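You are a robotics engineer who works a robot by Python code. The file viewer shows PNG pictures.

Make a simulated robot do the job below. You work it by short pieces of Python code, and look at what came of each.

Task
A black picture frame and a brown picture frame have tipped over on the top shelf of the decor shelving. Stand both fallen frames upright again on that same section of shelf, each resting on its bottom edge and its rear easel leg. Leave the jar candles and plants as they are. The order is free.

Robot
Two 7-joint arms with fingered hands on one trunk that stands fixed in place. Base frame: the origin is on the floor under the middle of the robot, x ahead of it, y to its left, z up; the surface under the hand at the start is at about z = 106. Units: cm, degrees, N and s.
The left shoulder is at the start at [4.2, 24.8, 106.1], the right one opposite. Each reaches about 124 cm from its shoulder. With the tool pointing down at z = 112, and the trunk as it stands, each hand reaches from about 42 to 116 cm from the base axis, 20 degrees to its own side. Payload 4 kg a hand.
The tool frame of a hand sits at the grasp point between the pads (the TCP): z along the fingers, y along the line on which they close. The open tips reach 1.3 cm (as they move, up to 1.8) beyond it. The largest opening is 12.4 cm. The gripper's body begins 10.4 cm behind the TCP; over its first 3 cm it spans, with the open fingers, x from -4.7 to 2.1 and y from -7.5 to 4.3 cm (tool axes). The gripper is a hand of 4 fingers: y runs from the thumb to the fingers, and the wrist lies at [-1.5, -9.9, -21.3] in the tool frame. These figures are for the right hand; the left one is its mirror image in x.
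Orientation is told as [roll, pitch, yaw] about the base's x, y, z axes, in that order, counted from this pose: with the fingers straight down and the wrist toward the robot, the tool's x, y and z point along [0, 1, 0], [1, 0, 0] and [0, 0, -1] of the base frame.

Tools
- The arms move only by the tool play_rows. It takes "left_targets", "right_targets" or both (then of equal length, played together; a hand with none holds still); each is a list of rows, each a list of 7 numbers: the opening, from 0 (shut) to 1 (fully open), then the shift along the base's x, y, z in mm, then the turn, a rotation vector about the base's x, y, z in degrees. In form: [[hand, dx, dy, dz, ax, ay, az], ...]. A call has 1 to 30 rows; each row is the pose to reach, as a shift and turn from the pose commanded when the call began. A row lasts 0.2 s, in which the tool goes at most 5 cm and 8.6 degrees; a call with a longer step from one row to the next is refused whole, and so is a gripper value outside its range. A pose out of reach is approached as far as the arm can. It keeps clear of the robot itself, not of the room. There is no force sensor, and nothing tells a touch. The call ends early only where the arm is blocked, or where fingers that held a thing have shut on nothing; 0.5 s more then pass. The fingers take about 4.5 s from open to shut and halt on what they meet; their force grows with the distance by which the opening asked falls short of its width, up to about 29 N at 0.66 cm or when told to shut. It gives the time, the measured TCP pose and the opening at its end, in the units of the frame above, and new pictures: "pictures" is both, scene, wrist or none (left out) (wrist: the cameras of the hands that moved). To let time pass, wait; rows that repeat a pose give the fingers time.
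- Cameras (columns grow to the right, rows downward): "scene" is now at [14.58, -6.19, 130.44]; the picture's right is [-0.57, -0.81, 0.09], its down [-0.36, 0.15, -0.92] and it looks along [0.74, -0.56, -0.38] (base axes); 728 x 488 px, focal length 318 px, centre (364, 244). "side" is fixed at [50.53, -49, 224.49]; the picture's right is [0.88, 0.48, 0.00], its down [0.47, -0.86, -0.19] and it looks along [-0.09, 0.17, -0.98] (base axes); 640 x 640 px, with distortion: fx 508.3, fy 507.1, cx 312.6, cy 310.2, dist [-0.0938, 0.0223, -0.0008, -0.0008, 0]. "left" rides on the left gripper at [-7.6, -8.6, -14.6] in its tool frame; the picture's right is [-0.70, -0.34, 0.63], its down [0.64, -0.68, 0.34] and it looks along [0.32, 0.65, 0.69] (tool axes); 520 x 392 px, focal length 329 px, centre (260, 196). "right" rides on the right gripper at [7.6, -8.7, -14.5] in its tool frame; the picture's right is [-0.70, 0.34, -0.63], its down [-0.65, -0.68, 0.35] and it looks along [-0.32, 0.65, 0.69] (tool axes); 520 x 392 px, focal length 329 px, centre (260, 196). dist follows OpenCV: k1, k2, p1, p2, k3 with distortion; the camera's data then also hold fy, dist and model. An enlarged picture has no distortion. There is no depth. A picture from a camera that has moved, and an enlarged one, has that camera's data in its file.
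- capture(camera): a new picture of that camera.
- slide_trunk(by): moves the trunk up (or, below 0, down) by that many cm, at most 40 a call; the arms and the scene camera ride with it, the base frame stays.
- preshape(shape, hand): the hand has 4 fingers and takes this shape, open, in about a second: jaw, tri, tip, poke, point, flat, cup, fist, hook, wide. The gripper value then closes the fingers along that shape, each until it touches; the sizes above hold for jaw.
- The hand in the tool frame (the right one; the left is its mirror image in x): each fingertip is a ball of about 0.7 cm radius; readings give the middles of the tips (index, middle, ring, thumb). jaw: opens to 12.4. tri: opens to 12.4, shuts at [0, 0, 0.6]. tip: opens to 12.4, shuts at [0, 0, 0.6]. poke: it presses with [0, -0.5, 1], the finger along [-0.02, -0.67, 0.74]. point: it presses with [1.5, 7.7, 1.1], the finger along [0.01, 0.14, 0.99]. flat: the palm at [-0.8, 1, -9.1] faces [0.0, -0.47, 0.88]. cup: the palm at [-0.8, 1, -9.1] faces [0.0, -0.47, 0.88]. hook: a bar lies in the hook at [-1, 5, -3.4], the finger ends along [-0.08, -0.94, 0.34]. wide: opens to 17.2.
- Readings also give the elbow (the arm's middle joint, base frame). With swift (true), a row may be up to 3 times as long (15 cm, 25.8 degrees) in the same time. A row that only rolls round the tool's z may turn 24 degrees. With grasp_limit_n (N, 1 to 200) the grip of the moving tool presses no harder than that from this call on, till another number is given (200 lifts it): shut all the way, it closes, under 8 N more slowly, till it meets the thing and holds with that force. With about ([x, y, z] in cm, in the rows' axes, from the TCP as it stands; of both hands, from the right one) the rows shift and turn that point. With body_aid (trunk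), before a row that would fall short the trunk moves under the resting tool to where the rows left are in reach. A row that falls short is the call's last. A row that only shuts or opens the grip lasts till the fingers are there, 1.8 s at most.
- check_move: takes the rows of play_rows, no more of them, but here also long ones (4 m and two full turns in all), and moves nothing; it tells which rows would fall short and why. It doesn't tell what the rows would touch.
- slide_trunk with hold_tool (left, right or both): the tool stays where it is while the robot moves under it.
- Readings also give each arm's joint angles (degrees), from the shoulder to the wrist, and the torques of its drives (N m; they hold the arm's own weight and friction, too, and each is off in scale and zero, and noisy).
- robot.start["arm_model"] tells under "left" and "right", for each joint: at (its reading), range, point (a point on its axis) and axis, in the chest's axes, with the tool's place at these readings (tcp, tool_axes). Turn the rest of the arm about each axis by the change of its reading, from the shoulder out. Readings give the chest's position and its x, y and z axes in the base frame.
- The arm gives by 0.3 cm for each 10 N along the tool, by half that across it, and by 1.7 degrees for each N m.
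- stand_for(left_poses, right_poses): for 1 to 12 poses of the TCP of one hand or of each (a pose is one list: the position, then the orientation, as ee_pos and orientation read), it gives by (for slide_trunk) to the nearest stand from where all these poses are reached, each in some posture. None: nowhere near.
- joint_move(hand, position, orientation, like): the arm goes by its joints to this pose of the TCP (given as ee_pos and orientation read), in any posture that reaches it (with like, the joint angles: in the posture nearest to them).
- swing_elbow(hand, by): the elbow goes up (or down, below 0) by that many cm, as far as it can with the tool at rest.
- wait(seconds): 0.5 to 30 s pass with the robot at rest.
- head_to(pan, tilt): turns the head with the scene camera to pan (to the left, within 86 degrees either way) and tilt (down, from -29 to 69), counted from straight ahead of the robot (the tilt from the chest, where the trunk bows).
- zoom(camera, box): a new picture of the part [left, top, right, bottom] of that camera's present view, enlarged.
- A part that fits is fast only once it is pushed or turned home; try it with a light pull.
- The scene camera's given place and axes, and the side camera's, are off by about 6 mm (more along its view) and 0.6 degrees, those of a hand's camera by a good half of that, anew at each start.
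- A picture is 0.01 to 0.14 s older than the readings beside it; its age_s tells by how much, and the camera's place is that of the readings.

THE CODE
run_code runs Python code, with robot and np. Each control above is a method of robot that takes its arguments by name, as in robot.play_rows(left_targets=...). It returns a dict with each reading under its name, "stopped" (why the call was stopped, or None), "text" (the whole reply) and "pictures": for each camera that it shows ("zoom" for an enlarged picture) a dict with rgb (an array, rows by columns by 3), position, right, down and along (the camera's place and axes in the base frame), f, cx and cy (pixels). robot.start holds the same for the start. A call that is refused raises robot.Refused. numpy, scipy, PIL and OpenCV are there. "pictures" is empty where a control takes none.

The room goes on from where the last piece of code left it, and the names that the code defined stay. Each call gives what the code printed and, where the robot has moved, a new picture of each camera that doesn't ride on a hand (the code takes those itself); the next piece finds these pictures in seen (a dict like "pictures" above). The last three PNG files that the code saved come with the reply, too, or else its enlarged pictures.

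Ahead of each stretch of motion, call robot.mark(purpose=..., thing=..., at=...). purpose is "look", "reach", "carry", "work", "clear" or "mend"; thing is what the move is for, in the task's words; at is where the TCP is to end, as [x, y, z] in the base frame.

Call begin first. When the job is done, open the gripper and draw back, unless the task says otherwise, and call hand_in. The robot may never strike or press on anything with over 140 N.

Request:
begin()

```text
The code runs in /workdir/runs/start0.
time_s: 0.0
left_ee_pos: [72.92, -5.9, 137.32]
left_orientation: [0.0, -0.1, 0.1]
left_finger_gap: 12.38
left_shape: jaw
left_fingertips: [[-0.78, 6.92, 0.5], [0.87, 6.95, 0.5], [2.63, 7.03, 0.0], [0.01, -6.86, 0.1]]
left_joint angles: [120.1, 9.2, -54.9, 75.1, 64.2, -115.4, 55.1]
left_joint torques: [46.93, -0.34, 10.19, -0.29, -1.28, 0.86, 0.34]
left_elbow: [51.8, 30.1, 126.96]
right_ee_pos: [31.74, -43.37, 142.44]
right_orientation: [0.2, 0.1, 0.0]
right_finger_gap: 12.37
right_shape: jaw
right_fingertips: [[0.78, 6.95, 0.54], [-0.88, 6.95, 0.58], [-2.58, 6.99, -0.04], [0.04, -6.8, 0.13]]
right_joint angles: [36.7, 121.2, 32.6, 109.8, -53.6, 97.3, -146.2]
right_joint torques: [-0.11, 21.27, 6.19, -8.75, -0.75, -0.84, -0.38]
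right_elbow: [-6.27, -68.11, 132.94]
trunk travel left (down, up): [-22.5, 25.3]
chest position: [0.63, -0.34, 106.45]
chest axes: [[0.9876, 0.0009, -0.1567], [-0.0004, 1.0, 0.0033], [0.1567, -0.0032, 0.9876]]
head pan, tilt: [-35.6, 14.8]
at 0 s; pictures: scene, side
```

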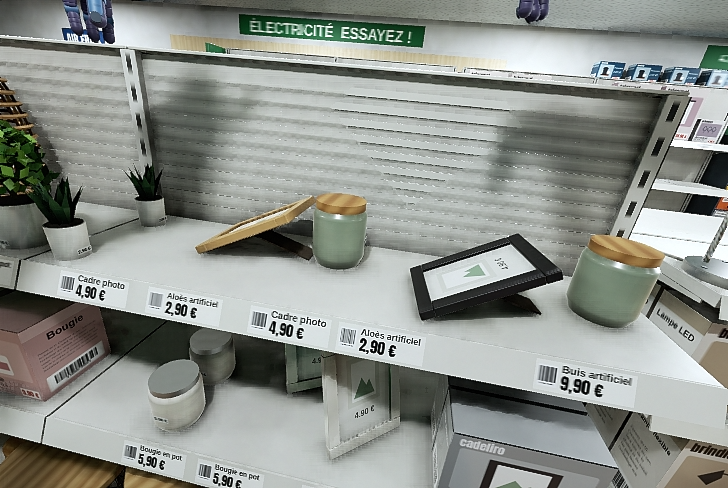

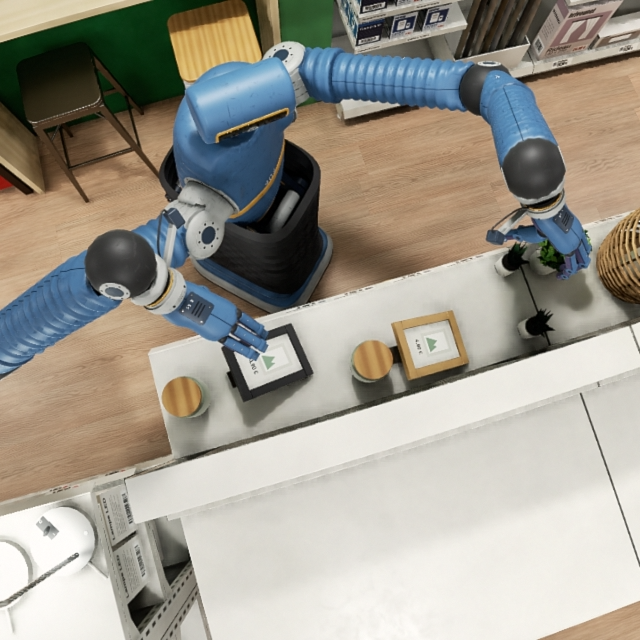

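```python
import json
from PIL import Image
print(robot.start.keys())
for k,v in robot.start['pictures'].items():
    print(k,{a:b for a,b in v.items() if a!='rgb'})
print(robot.start['arm_model'])
z1=robot.zoom(camera='scene',box=[180,160,390,300])
z2=robot.zoom(camera='scene',box=[390,200,600,340])
z3=robot.zoom(camera='side',box=[150,280,330,460])
print(z1['text'])
```

```text
dict_keys(['stopped', 'text', 'time_s', 'left_ee_pos', 'left_orientation', 'left_finger_gap', 'left_shape', 'left_fingertips', 'left_joint angles', 'left_joint torques', 'left_elbow', 'right_ee_pos', 'right_orientation', 'right_finger_gap', 'right_shape', 'right_fingertips', 'right_joint angles', 'right_joint torques', 'right_elbow', 'trunk travel left (down, up)', 'chest position', 'chest axes', 'head pan, tilt', 'pictures', 'arm_model'])
scene {'position': array([ 14.58,  -6.19, 130.44]), 'right': array([-0.5741, -0.814 ,  0.0884]), 'down': array([-0.3571,  0.1518, -0.9216]), 'along': array([ 0.7368, -0.5607, -0.3778]), 'f': 317.9, 'cx': 364.0, 'cy': 244.0, 'age_s': 0.024}
right {'position': array([ 23.06, -35.75, 157.  ]), 'right': array([ 0.3381, -0.6953,  0.6341]), 'down': array([-0.6802, -0.6463, -0.3459]), 'along': array([ 0.6504, -0.3144, -0.6916]), 'f': 328.8, 'cx': 260.0, 'cy': 196.0, 'age_s': 0.043}
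left {'position': array([ 64.03, -13.64, 151.88]), 'right': array([-0.3364, -0.6961, -0.6342]), 'down': array([-0.6824,  0.6444, -0.3452]), 'along': array([ 0.649 ,  0.3166, -0.6918]), 'f': 328.8, 'cx': 260.0, 'cy': 196.0, 'age_s': 0.024}
side {'position': array([ 50.53, -49.  , 224.49]), 'right': array([0.8798, 0.4754, 0.    ]), 'down': array([ 0.4666, -0.8634, -0.1918]), 'along': array([-0.0912,  0.1687, -0.9814]), 'f': 508.3, 'cx': 312.6, 'cy': 310.2, 'fy': 507.1, 'dist': array([-0.0938,  0.0223, -0.0008, -0.0008,  0.    ]), 'model': 'radial', 'age_s': 0.023}
{'left': {'at': [120.07, 9.22, -54.88, 75.14, 64.16, -115.43, 55.13], 'range': [[-66.0, 170.0], [-23.0, 147.0], [-147.0, 147.0], [2.0, 144.0], [-164.0, 164.0], [-115.0, 115.0], [-172.0, 172.0]], 'point': [[3.6, 16.63, 0.1], [3.61, 25.16, 0.07], [16.91, 27.68, 7.83], [47.29, 30.61, 27.99], [51.19, 20.61, 39.57], [52.74, -3.45, 61.58], [56.71, -3.47, 57.77]], 'axis': [[-0.0005, -1.0, 0.0033], [-0.5042, 0.0031, 0.8636], [-0.8525, -0.1614, -0.4971], [0.4917, -0.5703, -0.6581], [-0.0473, 0.7371, -0.6741], [-0.5683, -0.5749, -0.5887], [-0.7216, 0.0044, 0.6923]], 'slides': [False, False, False, False, False, False, False], 'tcp': [65.92, -5.07, 42.12], 'tool_axes': [[0.0005, 1.0, -0.0058], [0.9872, 0.0004, 0.1597], [0.1597, -0.0058, -0.9872]]}, 'right': {'at': [36.7, 121.21, 32.58, 109.84, -53.63, 97.32, -146.24], 'range': [[-66.0, 170.0], [-23.0, 147.0], [-147.0, 147.0], [2.0, 144.0], [-164.0, 164.0], [-115.0, 115.0], [-172.0, 172.0]], 'point': [[3.58, -15.92, 0.21], [3.58, -24.45, 0.24], [-1.28, -37.77, 6.74], [-11.17, -67.82, 25.12], [-4.38, -61.89, 38.08], [11.27, -43.78, 60.28], [15.23, -43.8, 56.47]], 'axis': [[-0.0005, -1.0, 0.0033], [-0.7996, -0.0016, -0.6005], [-0.3116, -0.8538, 0.4171], [-0.8632, 0.4379, 0.2515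], [0.4795, 0.5547, 0.68], [-0.3845, 0.8293, -0.4055], [0.7213, -0.0043, -0.6926]], 'slides': [False, False, False, False, False, False, False], 'tcp': [24.44, -42.39, 40.8], 'tool_axes': [[0.0005, 1.0, -0.0056], [0.9872, 0.0004, 0.1592], [0.1592, -0.0056, -0.9872]]}}
3.47 times; it has an f, cx and cy of its own
at 0 s; pictures: 002_zoom.png, 003_zoom.png, 004_zoom.png
```

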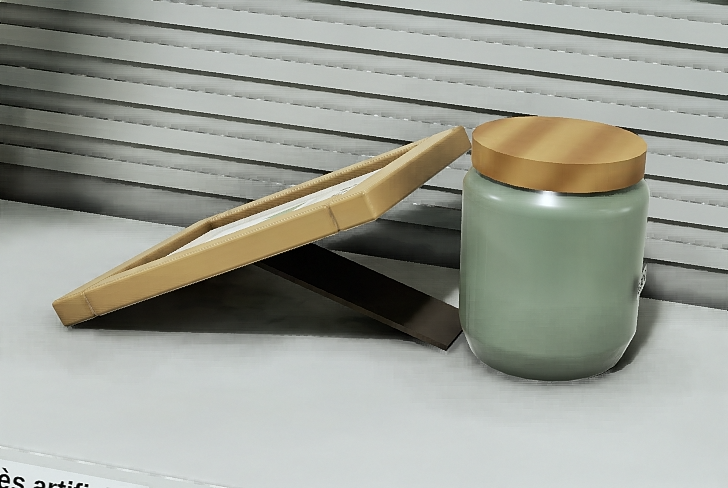

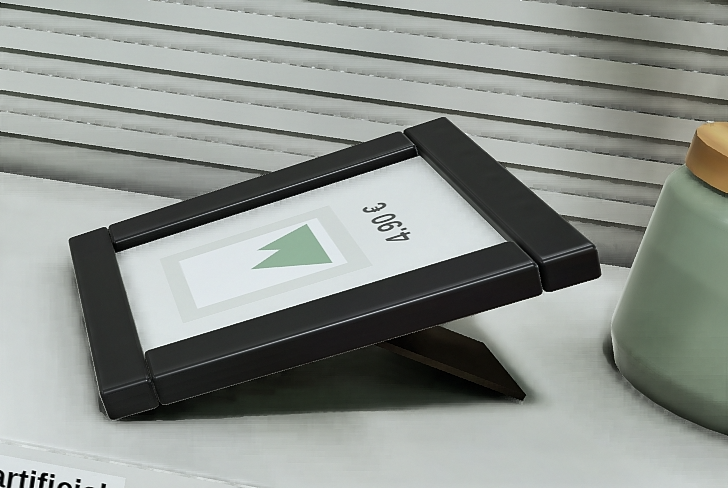

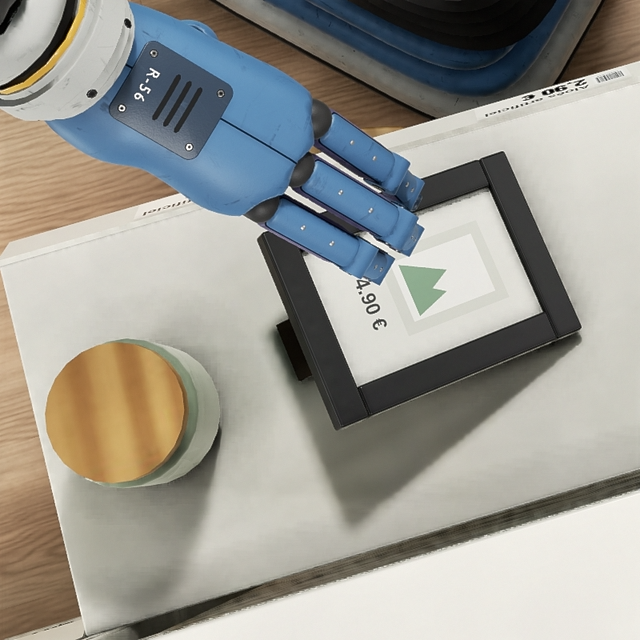

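```python
z4=robot.zoom(camera='side',box=[340,280,480,420])
cr=robot.capture(camera='right'); cl=robot.capture(camera='left')
Image.fromarray(z4['pictures']['zoom']['rgb']).save('a.png')
Image.fromarray(cr['pictures']['right']['rgb']).save('b.png')
Image.fromarray(cl['pictures']['left']['rgb']).save('c.png')
for z in (z1,z2,z3,z4):
    print({a:b for a,b in z['pictures']['zoom'].items() if a!='rgb'})
```

```text
{'position': array([ 14.58,  -6.19, 130.44]), 'right': array([-0.5741, -0.814 ,  0.0884]), 'down': array([-0.3571,  0.1518, -0.9216]), 'along': array([ 0.7368, -0.5607, -0.3778]), 'f': 1102.1, 'cx': 637.9, 'cy': 292.5, 'age_s': 0.024}
{'position': array([ 14.58,  -6.19, 130.44]), 'right': array([-0.5741, -0.814 ,  0.0884]), 'down': array([-0.3571,  0.1518, -0.9216]), 'along': array([ 0.7368, -0.5607, -0.3778]), 'f': 1102.1, 'cx': -90.1, 'cy': 153.9, 'age_s': 0.024}
{'position': array([ 50.53, -49.  , 224.49]), 'right': array([0.8798, 0.4754, 0.    ]), 'down': array([ 0.4666, -0.8634, -0.1918]), 'along': array([-0.0912,  0.1687, -0.9814]), 'f': 1773.4, 'cx': 577.7, 'cy': 106.2, 'age_s': 0.023}
{'position': array([ 50.53, -49.  , 224.49]), 'right': array([0.8798, 0.4754, 0.    ]), 'down': array([ 0.4666, -0.8634, -0.1918]), 'along': array([-0.0912,  0.1687, -0.9814]), 'f': 2280.2, 'cx': -123.2, 'cy': 137.7, 'age_s': 0.023}
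at 0 s; pictures: a.png, b.png, c.png
```

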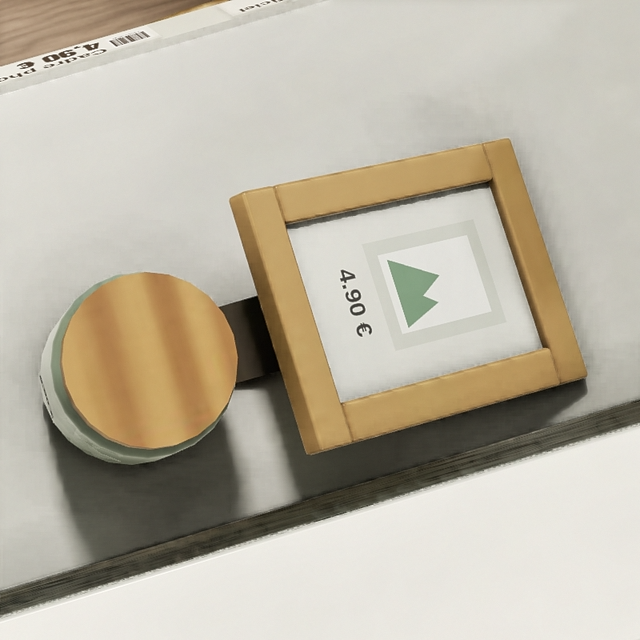

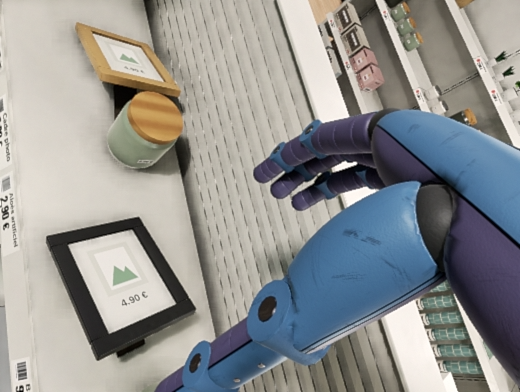

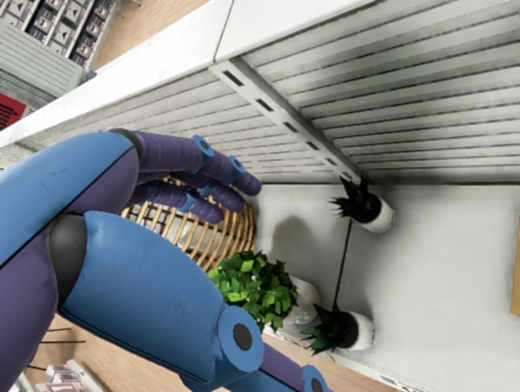

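```python
z5=robot.zoom(camera='right',box=[20,205,230,370])
z6=robot.zoom(camera='right',box=[40,10,250,175])
z7=robot.zoom(camera='scene',box=[270,320,450,470])
for z in (z5,z6):
    print({a:(b if a!='rgb' else b.shape) for a,b in z['pictures']['zoom'].items()})
```

```text
{'position': array([ 23.06, -35.75, 157.  ]), 'right': array([ 0.3381, -0.6953,  0.6341]), 'down': array([-0.6802, -0.6463, -0.3459]), 'along': array([ 0.6504, -0.3144, -0.6916]), 'f': 781.1, 'cx': 580.7, 'cy': -21.4, 'age_s': 0.043, 'rgb': (392, 520, 3)}
{'position': array([ 23.06, -35.75, 157.  ]), 'right': array([ 0.3381, -0.6953,  0.6341]), 'down': array([-0.6802, -0.6463, -0.3459]), 'along': array([ 0.6504, -0.3144, -0.6916]), 'f': 781.1, 'cx': 533.2, 'cy': 441.9, 'age_s': 0.043, 'rgb': (392, 520, 3)}
at 0 s; pictures: 008_zoom.png, 009_zoom.png, 010_zoom.png
```

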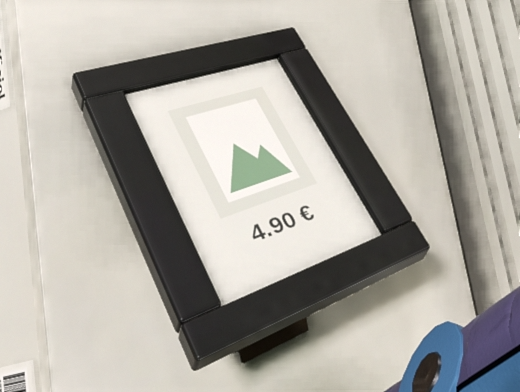

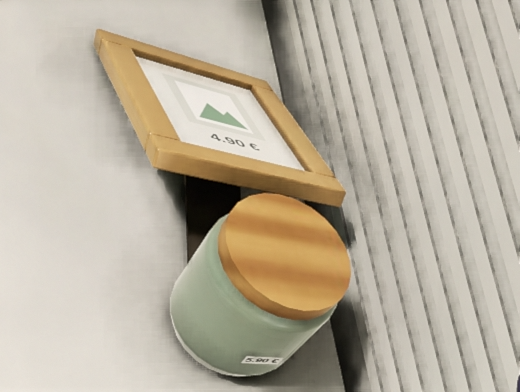

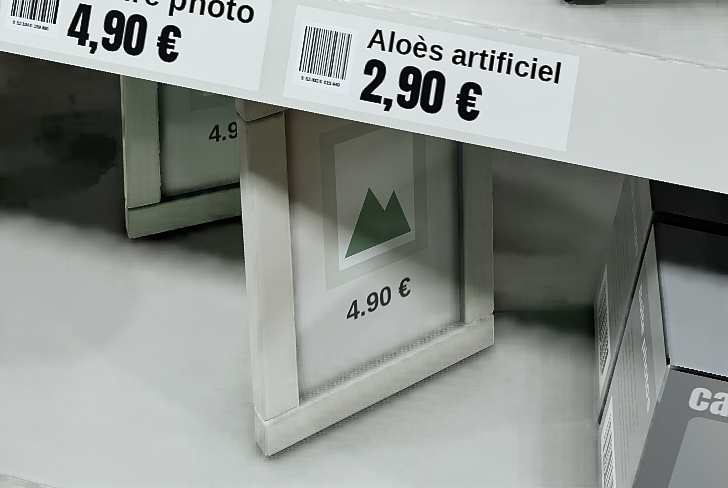

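```python
def P(z,k='zoom'): return z['pictures'][k]
def ray(c,uv):
    import cv2
    if 'dist' in c:
        K=np.array([[c['f'],0,c['cx']],[0,c['fy'],c['cy']],[0,0,1]])
        x,y=cv2.undistortPoints(np.array([[uv]],float),K,np.array(c['dist']))[0,0]
    else:
        x=(uv[0]-c['cx'])/c['f']; y=(uv[1]-c['cy'])/c['f']
    d=c['along']+x*c['right']+y*c['down']
    return np.array(c['position']),d/np.linalg.norm(d)
def tri(obs):
    A=np.zeros((3,3));b=np.zeros(3);rs=[]
    for c,uv in obs:
        o,d=ray(c,uv);M=np.eye(3)-np.outer(d,d);A+=M;b+=M@o;rs.append((o,M))
    p=np.linalg.solve(A,b)
    return p,[round(float(np.linalg.norm(M@(p-o))),2) for o,M in rs]
def onz(c,uv,z):
    o,d=ray(c,uv);return o+d*(z-o[2])/d[2]
def proj(c,p):
    p=np.atleast_2d(p)-c['position']
    x=p@c['right']/(p@c['along']);y=p@c['down']/(p@c['along'])
    if 'dist' in c:
        k1,k2,p1,p2,k3=c['dist'];r2=x*x+y*y;s=1+k1*r2+k2*r2*r2
        x,y=x*s+2*p1*x*y+p2*(r2+2*x*x),y*s+p1*(r2+2*y*y)+2*p2*x*y
    return np.stack([c['cx']+c['f']*x,c['cy']+c.get('fy',c['f'])*y],1)
np.set_printoptions(precision=2,suppress=True)
B={}
B['TL']=tri([(P(z2),(103,391)),(P(z3),(503,152)),(P(z5),(74,74))])
B['TR']=tri([(P(z2),(70,238)),(P(z3),(581,328)),(P(z5),(293,28))])
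B['BL']=tri([(P(z2),(596,247)),(P(z3),(268,231)),(P(z5),(194,355))])
B['BR']=tri([(P(z2),(443,117)),(P(z3),(343,428)),(P(z5),(428,246))])
B['BLback']=tri([(P(z2),(601,277)),(P(z3),(257,238)),(P(z5),(194,370))])
B['legL']=tri([(P(z2),(524,399)),(P(z3),(276,325)),(P(z5),(242,362))])
B['mtnL']=tri([(P(z2),(332,262)),(P(z3),(399,265)),(P(z5),(230,193))])
B['mtnR']=tri([(P(z2),(307,223)),(P(z3),(422,319)),(P(z5),(292,172))])
B['peak']=tri([(P(z2),(251,268)),(P(z3),(446,269)),(P(z5),(234,142))])
for k,v in B.items():print('black',k,v)
W={}
W['TL']=tri([(P(z1),(52,303)),(P(z4),(510,138)),(P(z6),(97,29))])
W['TR']=tri([(P(z1),(203,219)),(P(z4),(587,377)),(P(z6),(265,81))])
W['BL']=tri([(P(z1),(364,193)),(P(z4),(243,193)),(P(z6),(157,150))])
W['BR']=tri([(P(z1),(462,125)),(P(z4),(320,452)),(P(z6),(346,191))])
W['BLback']=tri([(P(z1),(376,219)),(P(z4),(229,199)),(P(z6),(154,168))])
W['BRback']=tri([(P(z1),(471,147)),(P(z4),(306,455)),(P(z6),(341,207))])
W['mtnL']=tri([(P(z4),(387,260)),(P(z6),(199,115))])
W['mtnR']=tri([(P(z4),(408,329)),(P(z6),(247,130))])
for k,v in W.items():print('brown',k,v)
for F in (B,W):
    g=lambda k:F[k][0]
    print([np.linalg.norm(g(a)-g(b)).round(2) for a,b in (('TL','TR'),('BL','BR'),('TL','BL'),('TR','BR'),('BL','BLback'))])
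```

```text
black TL (array([ 37.35, -33.6 , 107.85]), [0.25, 0.72, 0.69])
black TR (array([ 47.44, -41.3 , 107.84]), [0.26, 0.76, 0.75])
black BL (array([ 27.88, -45.99, 115.46]), [0.18, 0.63, 0.73])
black BR (array([ 38.01, -53.95, 115.47]), [0.17, 0.83, 0.8])
black BLback (array([ 27.46, -46.63, 114.34]), [0.2, 0.83, 0.78])
black legL (array([ 29.84, -50.76, 106.43]), [0.21, 0.94, 0.84])
black mtnL (array([ 35.58, -43.66, 111.71]), [0.22, 0.77, 0.73])
black mtnR (array([ 38.45, -45.9 , 111.65]), [0.18, 0.73, 0.73])
black peak (array([ 38.23, -42.35, 110.51]), [0.27, 0.82, 0.8])
brown TL (array([ 68.88, -12.84, 108.11]), [0.32, 0.52, 0.67])
brown TR (array([ 77.55, -22.07, 108.31]), [0.26, 0.69, 0.81])
brown BL (array([ 57.59, -23.81, 115.81]), [0.3, 0.55, 0.65])
brown BR (array([ 66.42, -32.98, 115.93]), [0.31, 0.79, 0.78])
brown BLback (array([ 57.22, -24.19, 114.74]), [0.32, 0.54, 0.66])
brown BRback (array([ 66.06, -33.36, 114.8 ]), [0.31, 0.71, 0.73])
brown mtnL (array([ 65.14, -22.81, 113.38]), [0.55, 0.55])
brown mtnR (array([ 67.6 , -25.27, 113.06]), [0.6, 0.6])
[np.float64(12.7), np.float64(12.88), np.float64(17.35), np.float64(17.53), np.float64(1.35)]
[np.float64(12.66), np.float64(12.74), np.float64(17.52), np.float64(17.35), np.float64(1.2)]
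at 0 s; pictures: none, as the robot has not moved
```

```python
z8=robot.zoom(camera='side',box=[470,180,640,350])
z9=robot.zoom(camera='side',box=[175,275,285,385])
z10=robot.zoom(camera='left',box=[180,130,520,386])
```

```text
at 0 s; pictures: 011_zoom.png, 012_zoom.png, 013_zoom.png
```

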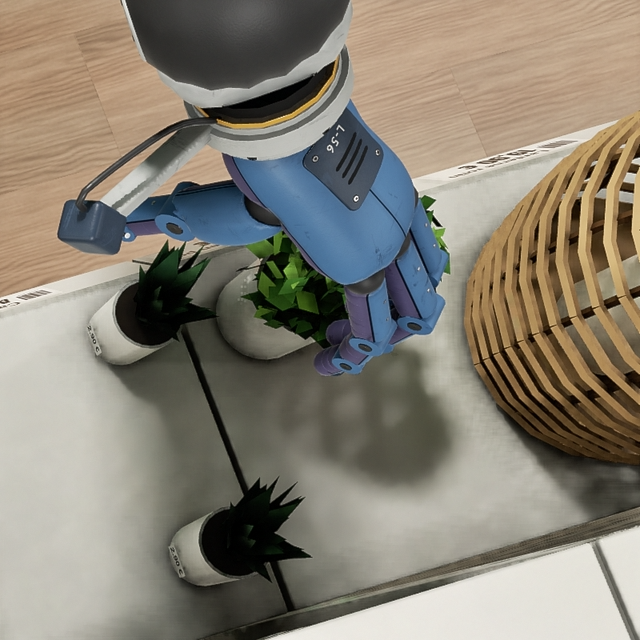

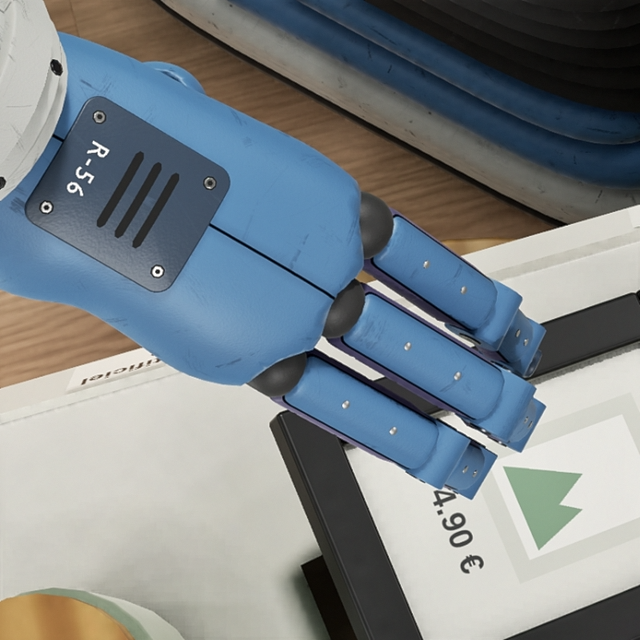

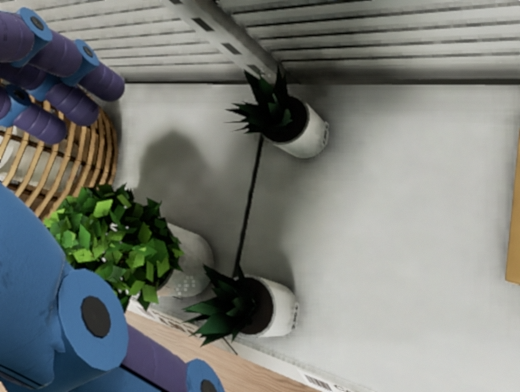

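```python
z11=robot.zoom(camera='scene',box=[0,130,240,291])
z12=robot.zoom(camera='scene',box=[30,0,180,100])
z13=robot.zoom(camera='scene',box=[490,0,728,160])
```

```text
at 0 s; pictures: 014_zoom.png, 015_zoom.png, 016_zoom.png
```

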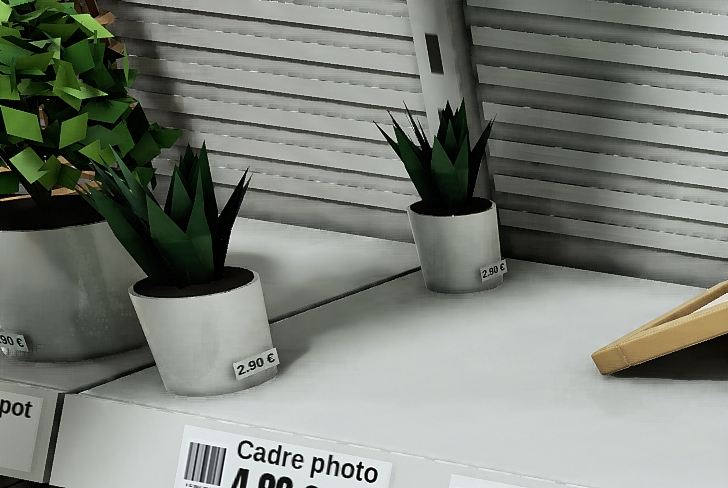

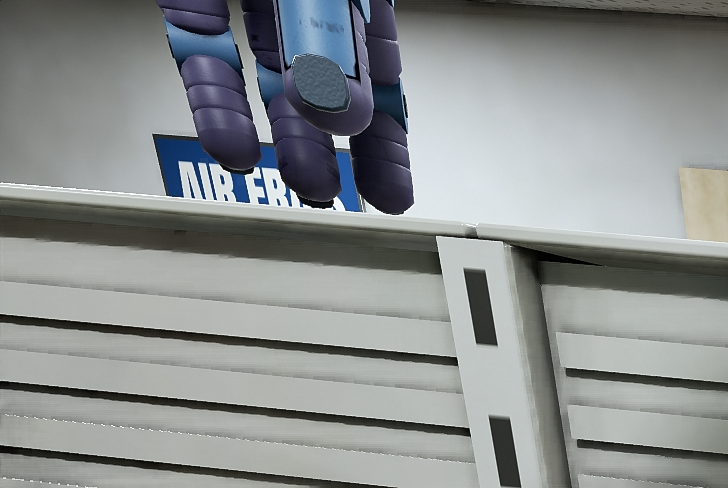

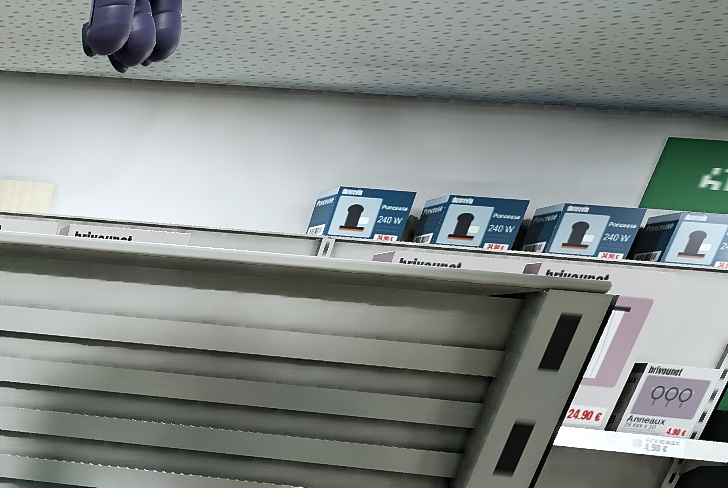

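```python
from scipy.spatial.transform import Rotation as Rot
from scipy.optimize import least_squares
R0=np.array([[0,1,0],[1,0,0],[0,0,-1.]]).T
def Rori(o): return Rot.from_euler('xyz',o,degrees=True).as_matrix()@R0
def ori(R): return Rot.from_matrix(R@R0.T).as_euler('xyz',degrees=True)
S=robot.start
def tips(r,h): return np.array(r[h+'_ee_pos'])+np.array(r[h+'_fingertips'])@Rori(r[h+'_orientation']).T
TL_,TR_=tips(S,'left'),tips(S,'right')
print(proj(P(z12),TL_),proj(P(z13),TR_),proj(P(z8),TL_),proj(P(z10),TL_),proj(S['pictures']['right'],TR_))
cam={id(z1):'scene',id(z2):'scene',id(z3):'side',id(z4):'side',id(z5):'right',id(z6):'right',id(z8):'side',id(z9):'side',id(z10):'left',id(z11):'scene',id(z12):'scene',id(z13):'scene'}
pts={
'bTL':[(z2,(103,391)),(z3,(503,152)),(z5,(74,74))],
'bTR':[(z2,(70,238)),(z3,(581,328)),(z5,(293,28))],
'bBL':[(z2,(596,247)),(z3,(268,231)),(z5,(194,355))],
'bBR':[(z2,(443,117)),(z3,(343,428)),(z5,(428,246))],
'bBLb':[(z2,(601,277)),(z3,(257,238)),(z5,(194,370))],
'blegL':[(z2,(524,399)),(z3,(276,325)),(z5,(242,362))],
'bmL':[(z2,(332,262)),(z3,(399,265)),(z5,(230,193))],
'bmR':[(z2,(307,223)),(z3,(422,319)),(z5,(292,172))],
'bpk':[(z2,(251,268)),(z3,(446,269)),(z5,(234,142))],
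'wTL':[(z1,(52,303)),(z4,(510,138)),(z6,(97,29)),(z10,(506,280))],
'wTR':[(z1,(203,219)),(z4,(587,377)),(z6,(265,81))],
'wBL':[(z1,(364,193)),(z4,(243,193)),(z6,(157,150))],
'wBR':[(z1,(462,125)),(z4,(320,452)),(z6,(346,191))],
'wBLb':[(z1,(376,219)),(z4,(229,199)),(z6,(154,168))],
'wBRb':[(z1,(471,147)),(z4,(306,455)),(z6,(341,207))],
'wmL':[(z4,(387,260)),(z6,(199,115))],
'wmR':[(z4,(408,329)),(z6,(247,130))],
'lab1':[(z11,(256,364)),(z8,(94,340)),(z10,(295,316))],
'lab2':[(z11,(493,270)),(z8,(177,561)),(z10,(325,134))],
}
known=[(z12,(385,186),TL_[0]),(z12,(311,173),TL_[1]),(z12,(232,143),TL_[2]),(z13,(105,32),TR_[0]),(z13,(132,46),TR_[1]),(z13,(160,41),TR_[2]),(z8,(328,363),TL_[0]),(z10,(109,86),TL_[0]),(z10,(83,110),TL_[1])]
names=['scene','side','right','left']
def adj(c,x):
    c=dict(c);R=Rot.from_rotvec(x[3:],degrees=True).as_matrix()
    c['position']=c['position']+x[:3]
    for k in('right','down','along'):c[k]=R@c[k]
    return c
keys=list(pts)
x0=np.concatenate([np.zeros(24)]+[tri([(P(z),uv) for z,uv in pts[k]])[0] for k in keys])
def res(x):
    C={n:x[6*i:6*i+6] for i,n in enumerate(names)};X=dict(zip(keys,x[24:].reshape(-1,3)));r=[]
    for n in names:
        s=1 if n in('scene','side') else .55
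        r+=list(C[n][:3]/(.5*s))+list(C[n][3:]/(.4*s))
    for k in keys:
        for z,uv in pts[k]: r+=list((proj(adj(P(z),C[cam[id(z)]]),X[k])[0]-uv)/2.)
    for z,uv,p in known: r+=list((proj(adj(P(z),C[cam[id(z)]]),p)[0]-uv)/4.)
    for a,b in(('bTL','bTR'),('bBL','bBR'),('wTL','wTR'),('wBL','wBR'),('bTL','wTL')): r.append((X[a][2]-X[b][2])/.1)
    return np.array(r)
sol=least_squares(res,x0,loss='soft_l1')
CAL={n:sol.x[6*i:6*i+6] for i,n in enumerate(names)};X=dict(zip(keys,sol.x[24:].reshape(-1,3)))
print(CAL,np.sqrt(np.mean(sol.fun**2)))
for k in keys:print(k,X[k])
def A(z): return adj(P(z),CAL[cam[id(z)]])
```

```text
[[394.66 201.17]
 [323.46 189.66]
 [240.05 156.54]
 [341.93 107.29]] [[ 99.06  36.97]
 [123.49  50.39]
 [151.41  42.2 ]
 [642.67 -76.51]] [[344.53 365.86]
 [357.58 338.66]
 [377.28 307.42]
 [106.83 228.47]] [[108.57  76.96]
 [ 84.04  99.95]
 [ 51.17 119.28]
 [239.29 414.27]] [[266.61 181.77]
 [282.32 197.46]
 [304.43 209.5 ]
 [178.7  403.87]]
{'scene': array([ 0.29, -0.18,  0.08, -0.04,  0.33,  0.01]), 'side': array([ 0.36,  0.18, -0.05, -0.08, -0.36,  0.24]), 'right': array([-0.16, -0.34, -0.12, -0.37,  0.24, -0.48]), 'left': array([ 0.5 , -0.07, -0.1 ,  0.12, -0.06, -0.05])} 0.5064798095151114
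bTL [ 37.78 -34.03 107.29]
bTR [ 47.94 -41.79 107.27]
bBL [ 28.12 -46.44 115.22]
bBR [ 38.35 -54.42 115.19]
bBLb [ 27.77 -47.06 114.07]
blegL [ 30.15 -51.25 106.06]
bmL [ 35.94 -44.11 111.31]
bmR [ 38.81 -46.38 111.25]
bpk [ 38.63 -42.83 110.03]
wTL [ 69.71 -13.07 107.31]
wTR [ 78.61 -22.4  107.37]
wBL [ 58.26 -24.12 115.21]
wBR [ 67.21 -33.4  115.24]
wBLb [ 57.89 -24.5  114.08]
wBRb [ 66.8  -33.77 114.14]
wmL [ 66.37 -22.82 111.53]
wmR [ 68.86 -25.36 111.26]
lab1 [ 74.82   1.31 107.14]
lab2 [ 86.1   -9.99 107.25]
at 0 s; pictures: none, as the robot has not moved
```

```python
SIDE=adj(S['pictures']['side'],CAL['side']);SC=adj(S['pictures']['scene'],CAL['scene']);RC=adj(S['pictures']['right'],CAL['right']);LC=adj(S['pictures']['left'],CAL['left'])
front=[onz(A(z3),(0,266),106),onz(A(z3),(640,84),106),onz(A(z4),(0,92),106),onz(A(z4),(325,0),106),onz(A(z8),(0,317),106)]
back=[onz(A(z3),(200,603),106),onz(A(z3),(640,472),106),onz(A(z4),(0,590),106),onz(A(z4),(640,399),106),onz(A(z8),(640,505),106),onz(A(z10),(500,85),106),onz(A(z5),(408,0),106),onz(A(z5),(476,315),106)]
f=np.array(front);v=np.linalg.svd(f-f.mean(0))[2][0];v*=np.sign(v[0]);print(np.degrees(np.arctan2(v[1],v[0])))
es=v;ed=np.cross(es,[0,0,1]);Q=np.array([ed,es,[0,0,1]]).T  # shelf->base
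sh=lambda p:np.array(p)@Q
print('front',sh(front));print('back',sh(back))
for k in keys:print(k,sh(X[k]))
j1=tri([(A(z1),(559,139)),(A(z4),(149,360)),(A(z6),(288,250))]);print('jar1 lid',sh(j1[0]),j1[1], 'r',np.linalg.norm(onz(A(z4),(238,360),j1[0][2])-j1[0]))
j2=tri([(SC,(627,246)),(A(z3),(115,411))]);print('jar2 lid',sh(j2[0]),j2[1])
p1=tri([(A(z11),(194,282)),(A(z8),(148,313)),(A(z10),(246,306))]);print('pot1 top',sh(p1[0]),p1[1])
p2=tri([(A(z11),(451,206)),(A(z8),(232,541)),(A(z10),(283,119))]);print('pot2 top',sh(p2[0]),p2[1])
wt=tri([(A(z12),(473,228)),(A(z8),(594,541)),(LC,(214,62))]);print('wall top seam',sh(wt[0]),wt[1])
print('brown leg tips',sh(onz(A(z1),(446,350),106)),sh(onz(A(z4),(222,305),106.8)),sh(onz(A(z4),(238,383),106.8)))
print('black leg tips',sh(onz(A(z3),(276,325),106.2)),sh(onz(A(z3),(299,380),106.2)))
print('shelf right end',sh(onz(A(z3),(0,266),106)),sh(onz(A(z3),(85,632),106)),'seam',sh(onz(A(z8),(240,490),106)))
bush=tri([(SC,(8,155)),(LC,(252,290))]);print('bush',sh(bush[0]),bush[1])
print('shoulders',sh([4.2,24.8,106]),sh([4.2,-24.8,106]),'tcp',sh(S['left_ee_pos']),sh(S['right_ee_pos']))
z14=robot.zoom(camera='left',box=[60,110,280,276])
z15=robot.zoom(camera='right',box=[230,80,450,246])
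z16=robot.zoom(camera='scene',box=[215,190,336,271])
```

```text
45.080588399660954
front [[ 48.49 -31.74 106.  ]
 [ 48.68  12.83 106.  ]
 [ 48.44  15.3  106.  ]
 [ 48.54  33.47 106.  ]
 [ 48.48  48.59 106.  ]]
back [[ 73.36 -24.28 106.  ]
 [ 73.48   5.33 106.  ]
 [ 73.24   7.7  106.  ]
 [ 73.36  42.37 106.  ]
 [ 73.31  85.99 106.  ]
 [ 73.4   41.27 106.  ]
 [ 73.34   6.09 106.  ]
 [ 73.32 -17.38 106.  ]]
bTL [ 50.77   2.58 107.29]
bTR [ 63.46   4.26 107.27]
bBL [ 52.7  -13.03 115.22]
bBR [ 65.58 -11.46 115.19]
bBLb [ 52.9  -13.71 114.07]
blegL [ 57.54 -15.   106.06]
bmL [ 56.6   -5.86 111.31]
bmR [ 60.23  -5.44 111.25]
bpk [ 57.6   -3.05 110.03]
wTL [ 58.59  39.97 107.31]
wTR [ 71.49  39.65 107.37]
wBL [ 58.29  24.06 115.21]
wBR [ 71.18  23.8  115.24]
wBLb [ 58.3   23.53 114.08]
wBRb [ 71.15  23.26 114.14]
wmL [ 63.11  30.71 111.53]
wmR [ 66.67  30.66 111.26]
lab1 [ 52.05  53.76 107.14]
lab2 [ 68.02  53.72 107.25]
jar1 lid [ 64.74  17.04 116.95] [0.02, 0.1, 0.09] r 4.147204588892053
jar2 lid [ 60.9  -24.08 116.97] [0.03, 0.03]
pot1 top [ 51.96  56.09 111.22] [0.06, 0.04, 0.09]
pot2 top [ 67.93  55.91 111.29] [0.05, 0.1, 0.11]
wall top seam [ 73.59  60.55 137.44] [0.1, 0.02, 0.09]
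brown leg tips [ 62.77  21.65 106.  ] [ 62.63  22.94 106.8 ] [ 66.7   22.48 106.8 ]
black leg tips [ 57.51 -15.05 106.2 ] [ 61.43 -14.51 106.2 ]
shelf right end [ 48.49 -31.74 106.  ] [ 73.02 -31.8  106.  ] seam [ 64.62  60.16 106.  ]
bush [ 53.69  64.65 119.86] [0.14, 0.14]
shoulders [-14.54  20.53 106.  ] [ 20.49 -14.6  106.  ] tcp [ 55.8   47.31 137.32] [ 53.1   -8.3  142.44]
at 0 s; pictures: 017_zoom.png, 018_zoom.png, 019_zoom.png
```

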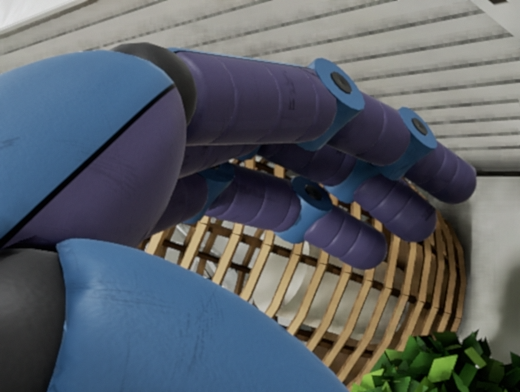

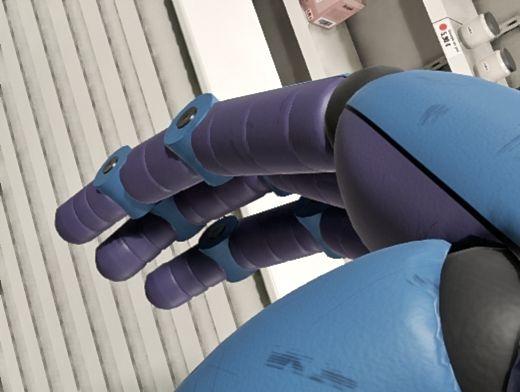

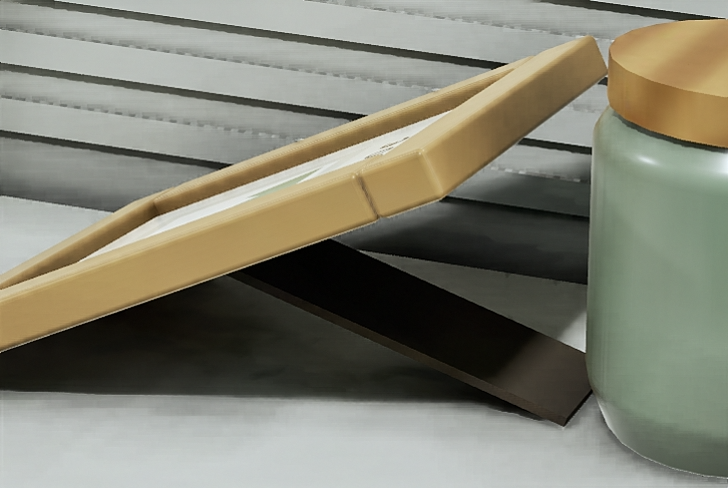

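```python
cam[id(z14)]='left';cam[id(z15)]='right';cam[id(z16)]='scene'
def tool(p,r,h): return (np.array(p)-r[h+'_ee_pos'])@Rori(r[h+'_orientation'])
def onx(c,uv,x,r,h):
    o,d=ray(c,uv);o=tool(o,r,h);d=d@Rori(r[h+'_orientation']);return o+d*(x-o[0])/d[0]
for n,a,b in(('MCP',(150,85),(366,277)),('PIPdisc',(341,82),(366,346)),('DIPdisc',(420,126),(343,366)),('tip',(450,178),(328,363))):
    p,e=tri([(A(z14),a),(A(z8),b)]);print('L idx',n,tool(p,S,'left'),e)
for n,a,b in(('MCP',(372,108),(368,224)),('PIP',(197,138),(495,315)),('DIP',(122,182),(520,345))):
    p,e=tri([(A(z15),a),(A(z9),b)]);print('R idx',n,tool(p,S,'right'),e)
for n,a,b in(('CMC',(82,250),(262,205)),('MCPdisc',(241,336),(175,227)),('IPdisc',(315,387),(128,236))):
    p,e=tri([(LC,a),(A(z8),b)]);print('L thumb',n,tool(p,S,'left'),e)
for n,a,b in(('ringPIP',(318,222),(440,455)),('ringDIP',(228,247),(468,470)),('midDIP',(178,208),(522,425))):
    p,e=tri([(A(z15),a),(A(z9),b)]);print('R',n,tool(p,S,'right'),e)
for n,uv in(('iM',(368,224)),('mM',(340,308)),('rM',(273,372))): print(n,tool(onz(A(z9),uv,142.44+7),S,'right'))
for n,uv in(('mP',(505,410)),): print(n,tool(onz(A(z9),uv,142.44+4.3),S,'right'))
# leg line of brown frame (near edge, d=62.75)
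def ond(c,uv,dd):
    o,d=ray(c,uv);o=sh(o);d=sh(d);return o+d*(dd-o[0])/d[0]
print(ond(A(z16),(564,427),62.75),ond(A(z16),(229,275),62.85))
```

```text
L idx MCP [-1.04  3.52 -9.47] [0.01, 0.01]
L idx PIPdisc [-1.74  6.4  -4.83] [0.01, 0.01]
L idx DIPdisc [-1.68  6.84 -1.82] [0.04, 0.04]
L idx tip [-0.81  6.84  0.35] [0.08, 0.08]
R idx MCP [ 1.24  3.5  -9.44] [0.04, 0.04]
R idx PIP [ 1.18  6.66 -4.43] [0.03, 0.03]
R idx DIP [ 1.02  7.2  -1.37] [0.04, 0.04]
L thumb CMC [ -1.1   -2.43 -11.12] [0.07, 0.07]
L thumb MCPdisc [-1.34 -4.47 -6.26] [0.04, 0.04]
L thumb IPdisc [-1.9  -6.12 -4.29] [0.25, 0.25]
R ringPIP [-2.82  7.31 -5.01] [0.05, 0.05]
R ringDIP [-2.68  7.76 -2.02] [0.01, 0.01]
R midDIP [-0.95  8.31 -1.31] [0.11, 0.11]
iM [ 1.49  3.   -7.  ]
mM [-0.77  3.47 -7.01]
rM [-3.04  2.8  -7.02]
mP [-0.88  8.16 -4.32]
[ 62.75  21.63 105.95] [ 62.85  31.81 109.02]
at 0 s; pictures: none, as the robot has not moved
```

```python
def T(R,p):
    M=np.eye(4);M[:3,:3]=R;M[:3,3]=p;return M
inv=np.linalg.inv
def rot(ax,a): return Rot.from_rotvec(np.array(ax,float)/np.linalg.norm(ax)*a,degrees=True).as_matrix()
def app(M,p): return np.atleast_2d(p)@M[:3,:3].T+M[:3,3]
FW,FH,FT=13.0,17.9,1.5
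def fitframe(c):
    m=np.array([[.08,FH-.1,-.05],[FW-.08,FH-.1,-.05],[.08,.1,-.05],[FW-.08,.1,-.05]]);p=np.array([sh(X[c+k]) for k in('TL','TR','BL','BR')])
    R=Rot.align_vectors(p-p.mean(0),m-m.mean(0))[0].as_matrix();return T(R,p.mean(0)-R@m.mean(0))
Fw,Fb=fitframe('w'),fitframe('b')
print(app(inv(Fw),[[62.75,21.63,105.95],[62.85,31.81,109.02]]),app(inv(Fb),[sh(X['blegL']),[61.43,-14.51,106.2],sh(X['bmL']),sh(X['bmR']),sh(X['bpk'])]),app(inv(Fw),[sh(X['wmL']),sh(X['wmR'])]))
from scipy.optimize import fsolve
def finger(L,tip):
    def pts(q):
        a=np.cumsum([q[0],-q[1],-.65*q[1]]);return np.array([3.5,-9.45])+np.vstack([[0,0],np.cumsum(np.c_[np.sin(a),np.cos(a)]*np.array(L)[:,None],0)])
    return pts(fsolve(lambda q:pts(q)[-1]-tip,[.4,.6]))
from functools import lru_cache
@lru_cache(None)
def hand(gap):
    y=gap/2+.72;o=[]
    for x0,x1,L,z in((-1.2,-.8,(5.5,3.05,2.3),.5),(.9,.9,(6.1,3.4,2.4),.5),(3.0,2.6,(5.7,3.1,2.3),0.)):
        p=finger(L,[y,z]);xs=np.array([x0,.5*(x0+x1),.8*x1+.2*x0,x1]);rs=np.array([1.15,.95,.8,.72]);q=np.c_[xs,p,rs]
        o+=list(q)+list(.5*(q[1:]+q[:-1]))
    a=np.array([-.6,-2.4,-11.1]);b=np.array([0,-y,.55])
    for t,r,bl in((0,1.6,0),(.22,1.9,.5),(.44,1.2,.9),(.6,1,1),(.75,.95,.9),(.88,.85,.45),(1,.75,0)): o.append([*(a+(b-a)*t-[0,bl,0]),r])
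    for x in(-.3,1.2,2.7):
        for yy,zz in((1.5,-11.2),(-.5,-13),(-2.5,-14.5)): o.append([x,yy,zz,2.1])
    o+=[[1.5,-5.6,-16,3.6],[1.5,-9.9,-21.3,4.6],[-7.6,-8.6,-14.6,2.2],[-4,-7.5,-16,1.2]]
    return np.array(o)
print(hand(12.4)[:18:1][[1,2,8,9,15,16]],hand(3.2)[[1,2,8,9,15,16]])
def grasp(u,w,phi,pitch,dn=0):
    # tool pose in frame coords; the tip centres' midpoint at (w,u,-FT/2+dn)
    y=np.array([0,0,-1.]);z=np.array([np.cos(np.radians(phi)),-np.sin(np.radians(phi)),0]);x=np.cross(y,z)
    R=np.c_[x,y,z]@rot([1,0,0],-pitch)
    return T(R,np.array([w,u,-FT/2+dn])-.55*R[:,2])
def stand(d,s,yaw,lean=14,dz=0):
    # bottom back edge's middle at (d,s,106+dz); yaw 0 faces the aisle, + turns the face toward -s
    R=rot([0,0,1],yaw)@rot([0,1,0],lean)@np.c_[[0,-1,0],[0,0,1],[-1,0,0]]
    return T(R,np.array([d,s,106+dz])-R@[FW/2,0,-FT])
def low(M,gap):
    h=hand(gap);z=app(M,h[:,:3])[:,2]-h[:,3]-106;return round(z.min(),2),int(z.argmin())
for u in(4,4.5,5,5.5):
  for phi in(10,20,30):
    for pitch in(5,10,15):
        print(u,phi,pitch,low(Fw@grasp(u,2.9,phi,pitch,.2),3.2),low(stand(56,30,10)@grasp(u,2.9,phi,pitch),3.2),low(stand(56,30,10)@grasp(u,2.9,phi,0),3.2))
```

```text
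[[ 4.56  2.11 -9.39]
 [ 4.46  9.86 -2.12]] [[ 4.58  1.95 -9.36]
 [ 8.51  1.88 -9.23]
 [ 4.8   7.81 -0.55]
 [ 8.45  7.8  -0.61]
 [ 6.15 10.76 -0.5 ]] [[ 4.74  7.76 -0.36]
 [ 8.3   7.91 -0.59]]
[[-1.    6.42 -4.79  0.95]
 [-0.88  7.01 -1.8   0.8 ]
 [ 0.9   7.76 -5.08  0.95]
 [ 0.9   7.91 -1.68  0.8 ]
 [ 2.8   7.37 -5.26  0.95]
 [ 2.68  7.66 -2.18  0.8 ]] [[-1.    4.84 -4.11  0.95]
 [-0.88  3.83 -1.24  0.8 ]
 [ 0.9   5.86 -3.82  0.95]
 [ 0.9   4.35 -0.77  0.8 ]
 [ 2.8   5.53 -4.12  0.95]
 [ 2.68  4.21 -1.32  0.8 ]]
4 10 5 (np.float64(1.2), 8) (np.float64(0.07), 15) (np.float64(-0.11), 15)
4 10 10 (np.float64(1.56), 8) (np.float64(0.21), 16) (np.float64(-0.11), 15)
4 10 15 (np.float64(1.96), 8) (np.float64(0.32), 16) (np.float64(-0.11), 15)
4 20 5 (np.float64(0.82), 8) (np.float64(0.58), 16) (np.float64(0.42), 16)
4 20 10 (np.float64(1.15), 8) (np.float64(0.75), 16) (np.float64(0.42), 16)
4 20 15 (np.float64(1.52), 8) (np.float64(0.84), 17) (np.float64(0.42), 16)
4 30 5 (np.float64(0.45), 8) (np.float64(0.97), 17) (np.float64(0.86), 17)
4 30 10 (np.float64(0.74), 8) (np.float64(1.09), 17) (np.float64(0.86), 17)
4 30 15 (np.float64(1.08), 8) (np.float64(1.2), 17) (np.float64(0.86), 17)
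4.5 10 5 (np.float64(0.98), 8) (np.float64(0.55), 15) (np.float64(0.37), 15)
4.5 10 10 (np.float64(1.34), 8) (np.float64(0.7), 16) (np.float64(0.37), 15)
4.5 10 15 (np.float64(1.74), 8) (np.float64(0.81), 16) (np.float64(0.37), 15)
4.5 20 5 (np.float64(0.6), 8) (np.float64(1.07), 16) (np.float64(0.91), 16)
4.5 20 10 (np.float64(0.92), 8) (np.float64(1.23), 16) (np.float64(0.91), 16)
4.5 20 15 (np.float64(1.29), 8) (np.float64(1.33), 17) (np.float64(0.91), 16)
4.5 30 5 (np.float64(0.23), 8) (np.float64(1.46), 17) (np.float64(1.35), 17)
4.5 30 10 (np.float64(0.52), 8) (np.float64(1.57), 17) (np.float64(1.35), 17)
4.5 30 15 (np.float64(0.86), 8) (np.float64(1.68), 17) (np.float64(1.35), 17)
5 10 5 (np.float64(0.76), 8) (np.float64(1.04), 15) (np.float64(0.86), 15)
5 10 10 (np.float64(1.12), 8) (np.float64(1.18), 16) (np.float64(0.86), 15)
5 10 15 (np.float64(1.52), 8) (np.float64(1.29), 16) (np.float64(0.86), 15)
5 20 5 (np.float64(0.37), 8) (np.float64(1.55), 16) (np.float64(1.39), 16)
5 20 10 (np.float64(0.7), 8) (np.float64(1.72), 16) (np.float64(1.39), 16)
5 20 15 (np.float64(1.07), 8) (np.float64(1.81), 17) (np.float64(1.39), 16)
5 30 5 (np.float64(0.0), 8) (np.float64(1.94), 17) (np.float64(1.83), 17)
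5 30 10 (np.float64(0.3), 8) (np.float64(2.06), 17) (np.float64(1.83), 17)
5 30 15 (np.float64(0.64), 8) (np.float64(2.17), 17) (np.float64(1.83), 17)
5.5 10 5 (np.float64(0.53), 8) (np.float64(1.52), 15) (np.float64(1.34), 15)
5.5 10 10 (np.float64(0.9), 8) (np.float64(1.67), 16) (np.float64(1.34), 15)
5.5 10 15 (np.float64(1.3), 8) (np.float64(1.78), 16) (np.float64(1.34), 15)
5.5 20 5 (np.float64(0.15), 8) (np.float64(2.04), 16) (np.float64(1.88), 16)
5.5 20 10 (np.float64(0.48), 8) (np.float64(2.2), 16) (np.float64(1.88), 16)
5.5 20 15 (np.float64(0.85), 8) (np.float64(2.3), 17) (np.float64(1.88), 16)
5.5 30 5 (np.float64(-0.22), 8) (np.float64(2.43), 17) (np.float64(2.32), 17)
5.5 30 10 (np.float64(0.08), 8) (np.float64(2.54), 17) (np.float64(2.32), 17)
5.5 30 15 (np.float64(0.42), 8) (np.float64(2.65), 17) (np.float64(2.32), 17)
at 0 s; pictures: none, as the robot has not moved
```

```python
QT=T(Q,[0,0,0])
def pose(r,h='left'): return inv(QT)@T(Rori(r[h+'_orientation']),r[h+'_ee_pos'])
AM=S['arm_model']['left']
def fk(q,r=S):
    M=np.eye(4);el=None
    for i in range(7):
        R=rot(AM['axis'][i],q[i]-AM['at'][i]);p=np.array(AM['point'][i]);M=M@T(R,p-R@p)
        if i==2: el=app(M,AM['point'][3])[0]
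    C=inv(QT)@T(np.array(r['chest axes']).T,r['chest position'])
    return C@M@T(np.array(AM['tool_axes']).T,AM['tcp']),app(C,el)[0]
print(fk(S['left_joint angles'])[0],pose(S))
def ik(M,q0):
    q0=np.array(q0,float)
    def f(q):
        F=fk(q)[0];return np.r_[F[:3,3]-M[:3,3],Rot.from_matrix(F[:3,:3]@M[:3,:3].T).as_rotvec(degrees=True),.003*(q-q0)]
    return least_squares(f,q0).x
def row(M0,M,g): return [float(g)]+[float(v) for v in Q@(M[:3,3]-M0[:3,3])*10]+[float(v) for v in Q@Rot.from_matrix(M[:3,:3]@M0[:3,:3].T).as_rotvec(degrees=True)]
def lerp(Ma,Mb,t,tr=None):
    tr=t if tr is None else tr
    return T(Rot.from_rotvec(tr*Rot.from_matrix(Mb[:3,:3]@Ma[:3,:3].T).as_rotvec()).as_matrix()@Ma[:3,:3],Ma[:3,3]*(1-t)+Mb[:3,3]*t)
G=grasp(4.9,3.0,12,12);Gpre=grasp(4.9,-2.8,12,12,.25)
M0=pose(S)
way=[M0,Fw@Gpre,Fw@G,stand(56,30,10,dz=2.5)@G,Fb@Gpre,Fb@G,stand(56,-6,5,dz=2.5)@G]
q=S['left_joint angles']
for a,b in zip(way[:-1],way[1:]):
    print('seg',b[:3,3],np.degrees(Rot.from_matrix(b[:3,:3]@a[:3,:3].T).magnitude()))
    for t in np.linspace(0,1,13)[1:]:
        q=ik(lerp(a,b,t),q)
        if round(t*12)%3==0:print('  ',q.round(0),fk(q)[1].round(0))
r=robot.check_move(left_targets=[row(M0,m,.26) for m in way[1:]]);print(r['text'])
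```

```text
[[ -0.71   0.71   0.    55.11]
 [  0.71   0.71   0.    47.17]
 [ -0.     0.    -1.   137.72]
 [  0.     0.     0.     1.  ]] [[ -0.71   0.71   0.    55.8 ]
 [  0.71   0.71   0.    47.31]
 [  0.     0.    -1.   137.32]
 [  0.     0.     0.     1.  ]]
seg [ 54.98  28.39 112.71] 153.4065493609509
   [ 111.    7.  -47.   78.   72. -125.   96.] [ 19.  58. 119.]
   [  97.    5.  -36.   89.   81. -126.  142.] [ 21.  59. 107.]
   [  81.    2.  -29.  104.   81. -117.  183.] [21. 56. 93.]
   [  66.   -3.  -29.  120.   66. -105.  218.] [21. 49. 80.]
seg [ 60.78  28.16 112.5 ] 0.0
   [  66.   -4.  -29.  118.   65. -104.  217.] [21. 49. 81.]
   [  66.   -4.  -30.  116.   64. -104.  216.] [21. 49. 81.]
   [  67.   -5.  -30.  114.   64. -103.  215.] [22. 48. 81.]
   [  67.   -5.  -31.  112.   63. -102.  214.] [22. 48. 82.]
seg [ 55.67  34.03 113.57] 122.03737964065675
   [ 67.   2. -33. 115.  63. -94. 184.] [18. 53. 81.]
   [ 67.   8. -34. 116.  64. -85. 153.] [14. 56. 81.]
   [ 67.  12. -34. 114.  68. -76. 120.] [11. 59. 82.]
   [ 68.  14. -33. 111.  75. -70.  85.] [10. 60. 83.]
seg [ 48.85  -9.3  112.73] 126.29494691337831
   [ 64.   7. -37. 124.  58. -80. 131.] [14. 55. 79.]
   [ 62.  -7. -42. 131.  43. -97. 171.] [22. 44. 77.]
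   [  57.  -25.  -50.  131.   30. -113.  205.] [28. 29. 77.]
   [  49.  -41.  -60.  125.   19. -121.  234.] [29. 12. 79.]
seg [ 54.62  -8.67 112.49] 0.0
   [  49.  -41.  -59.  123.   19. -120.  233.] [29. 13. 79.]
   [  49.  -41.  -58.  122.   19. -119.  232.] [29. 13. 79.]
   [  50.  -41.  -58.  120.   19. -117.  231.] [29. 13. 79.]
   [  50.  -41.  -57.  118.   19. -116.  230.] [29. 13. 79.]
seg [ 56.02  -1.96 113.57] 128.757521752251
   [  58.  -30.  -58.  122.   25. -106.  207.] [30. 25. 79.]
   [ 66. -19. -58. 124.  32. -92. 182.] [29. 36. 81.]
   [ 73.  -9. -59. 122.  40. -76. 153.] [27. 45. 86.]
   [ 81.  -3. -60. 118.  51. -62. 121.] [25. 52. 92.]
left hand would fall short: row 1, 2, 4, 5, 6 (row 1: joint 5, 7 at its end (1 is at the shoulder); short by 0.6 cm and 3.0 degrees; another posture of the arm reaches the last pose; with body_aid the robot looks for a place from which the rows are in reach)
left fingertips at the last pose, as now bent (base frame): [[43.8, -44.7, 113.1], [43.7, -44.2, 111.4], [44.0, -43.3, 109.9], [32.0, -37.8, 115.1]]
at 0 s; pictures: scene, side
```

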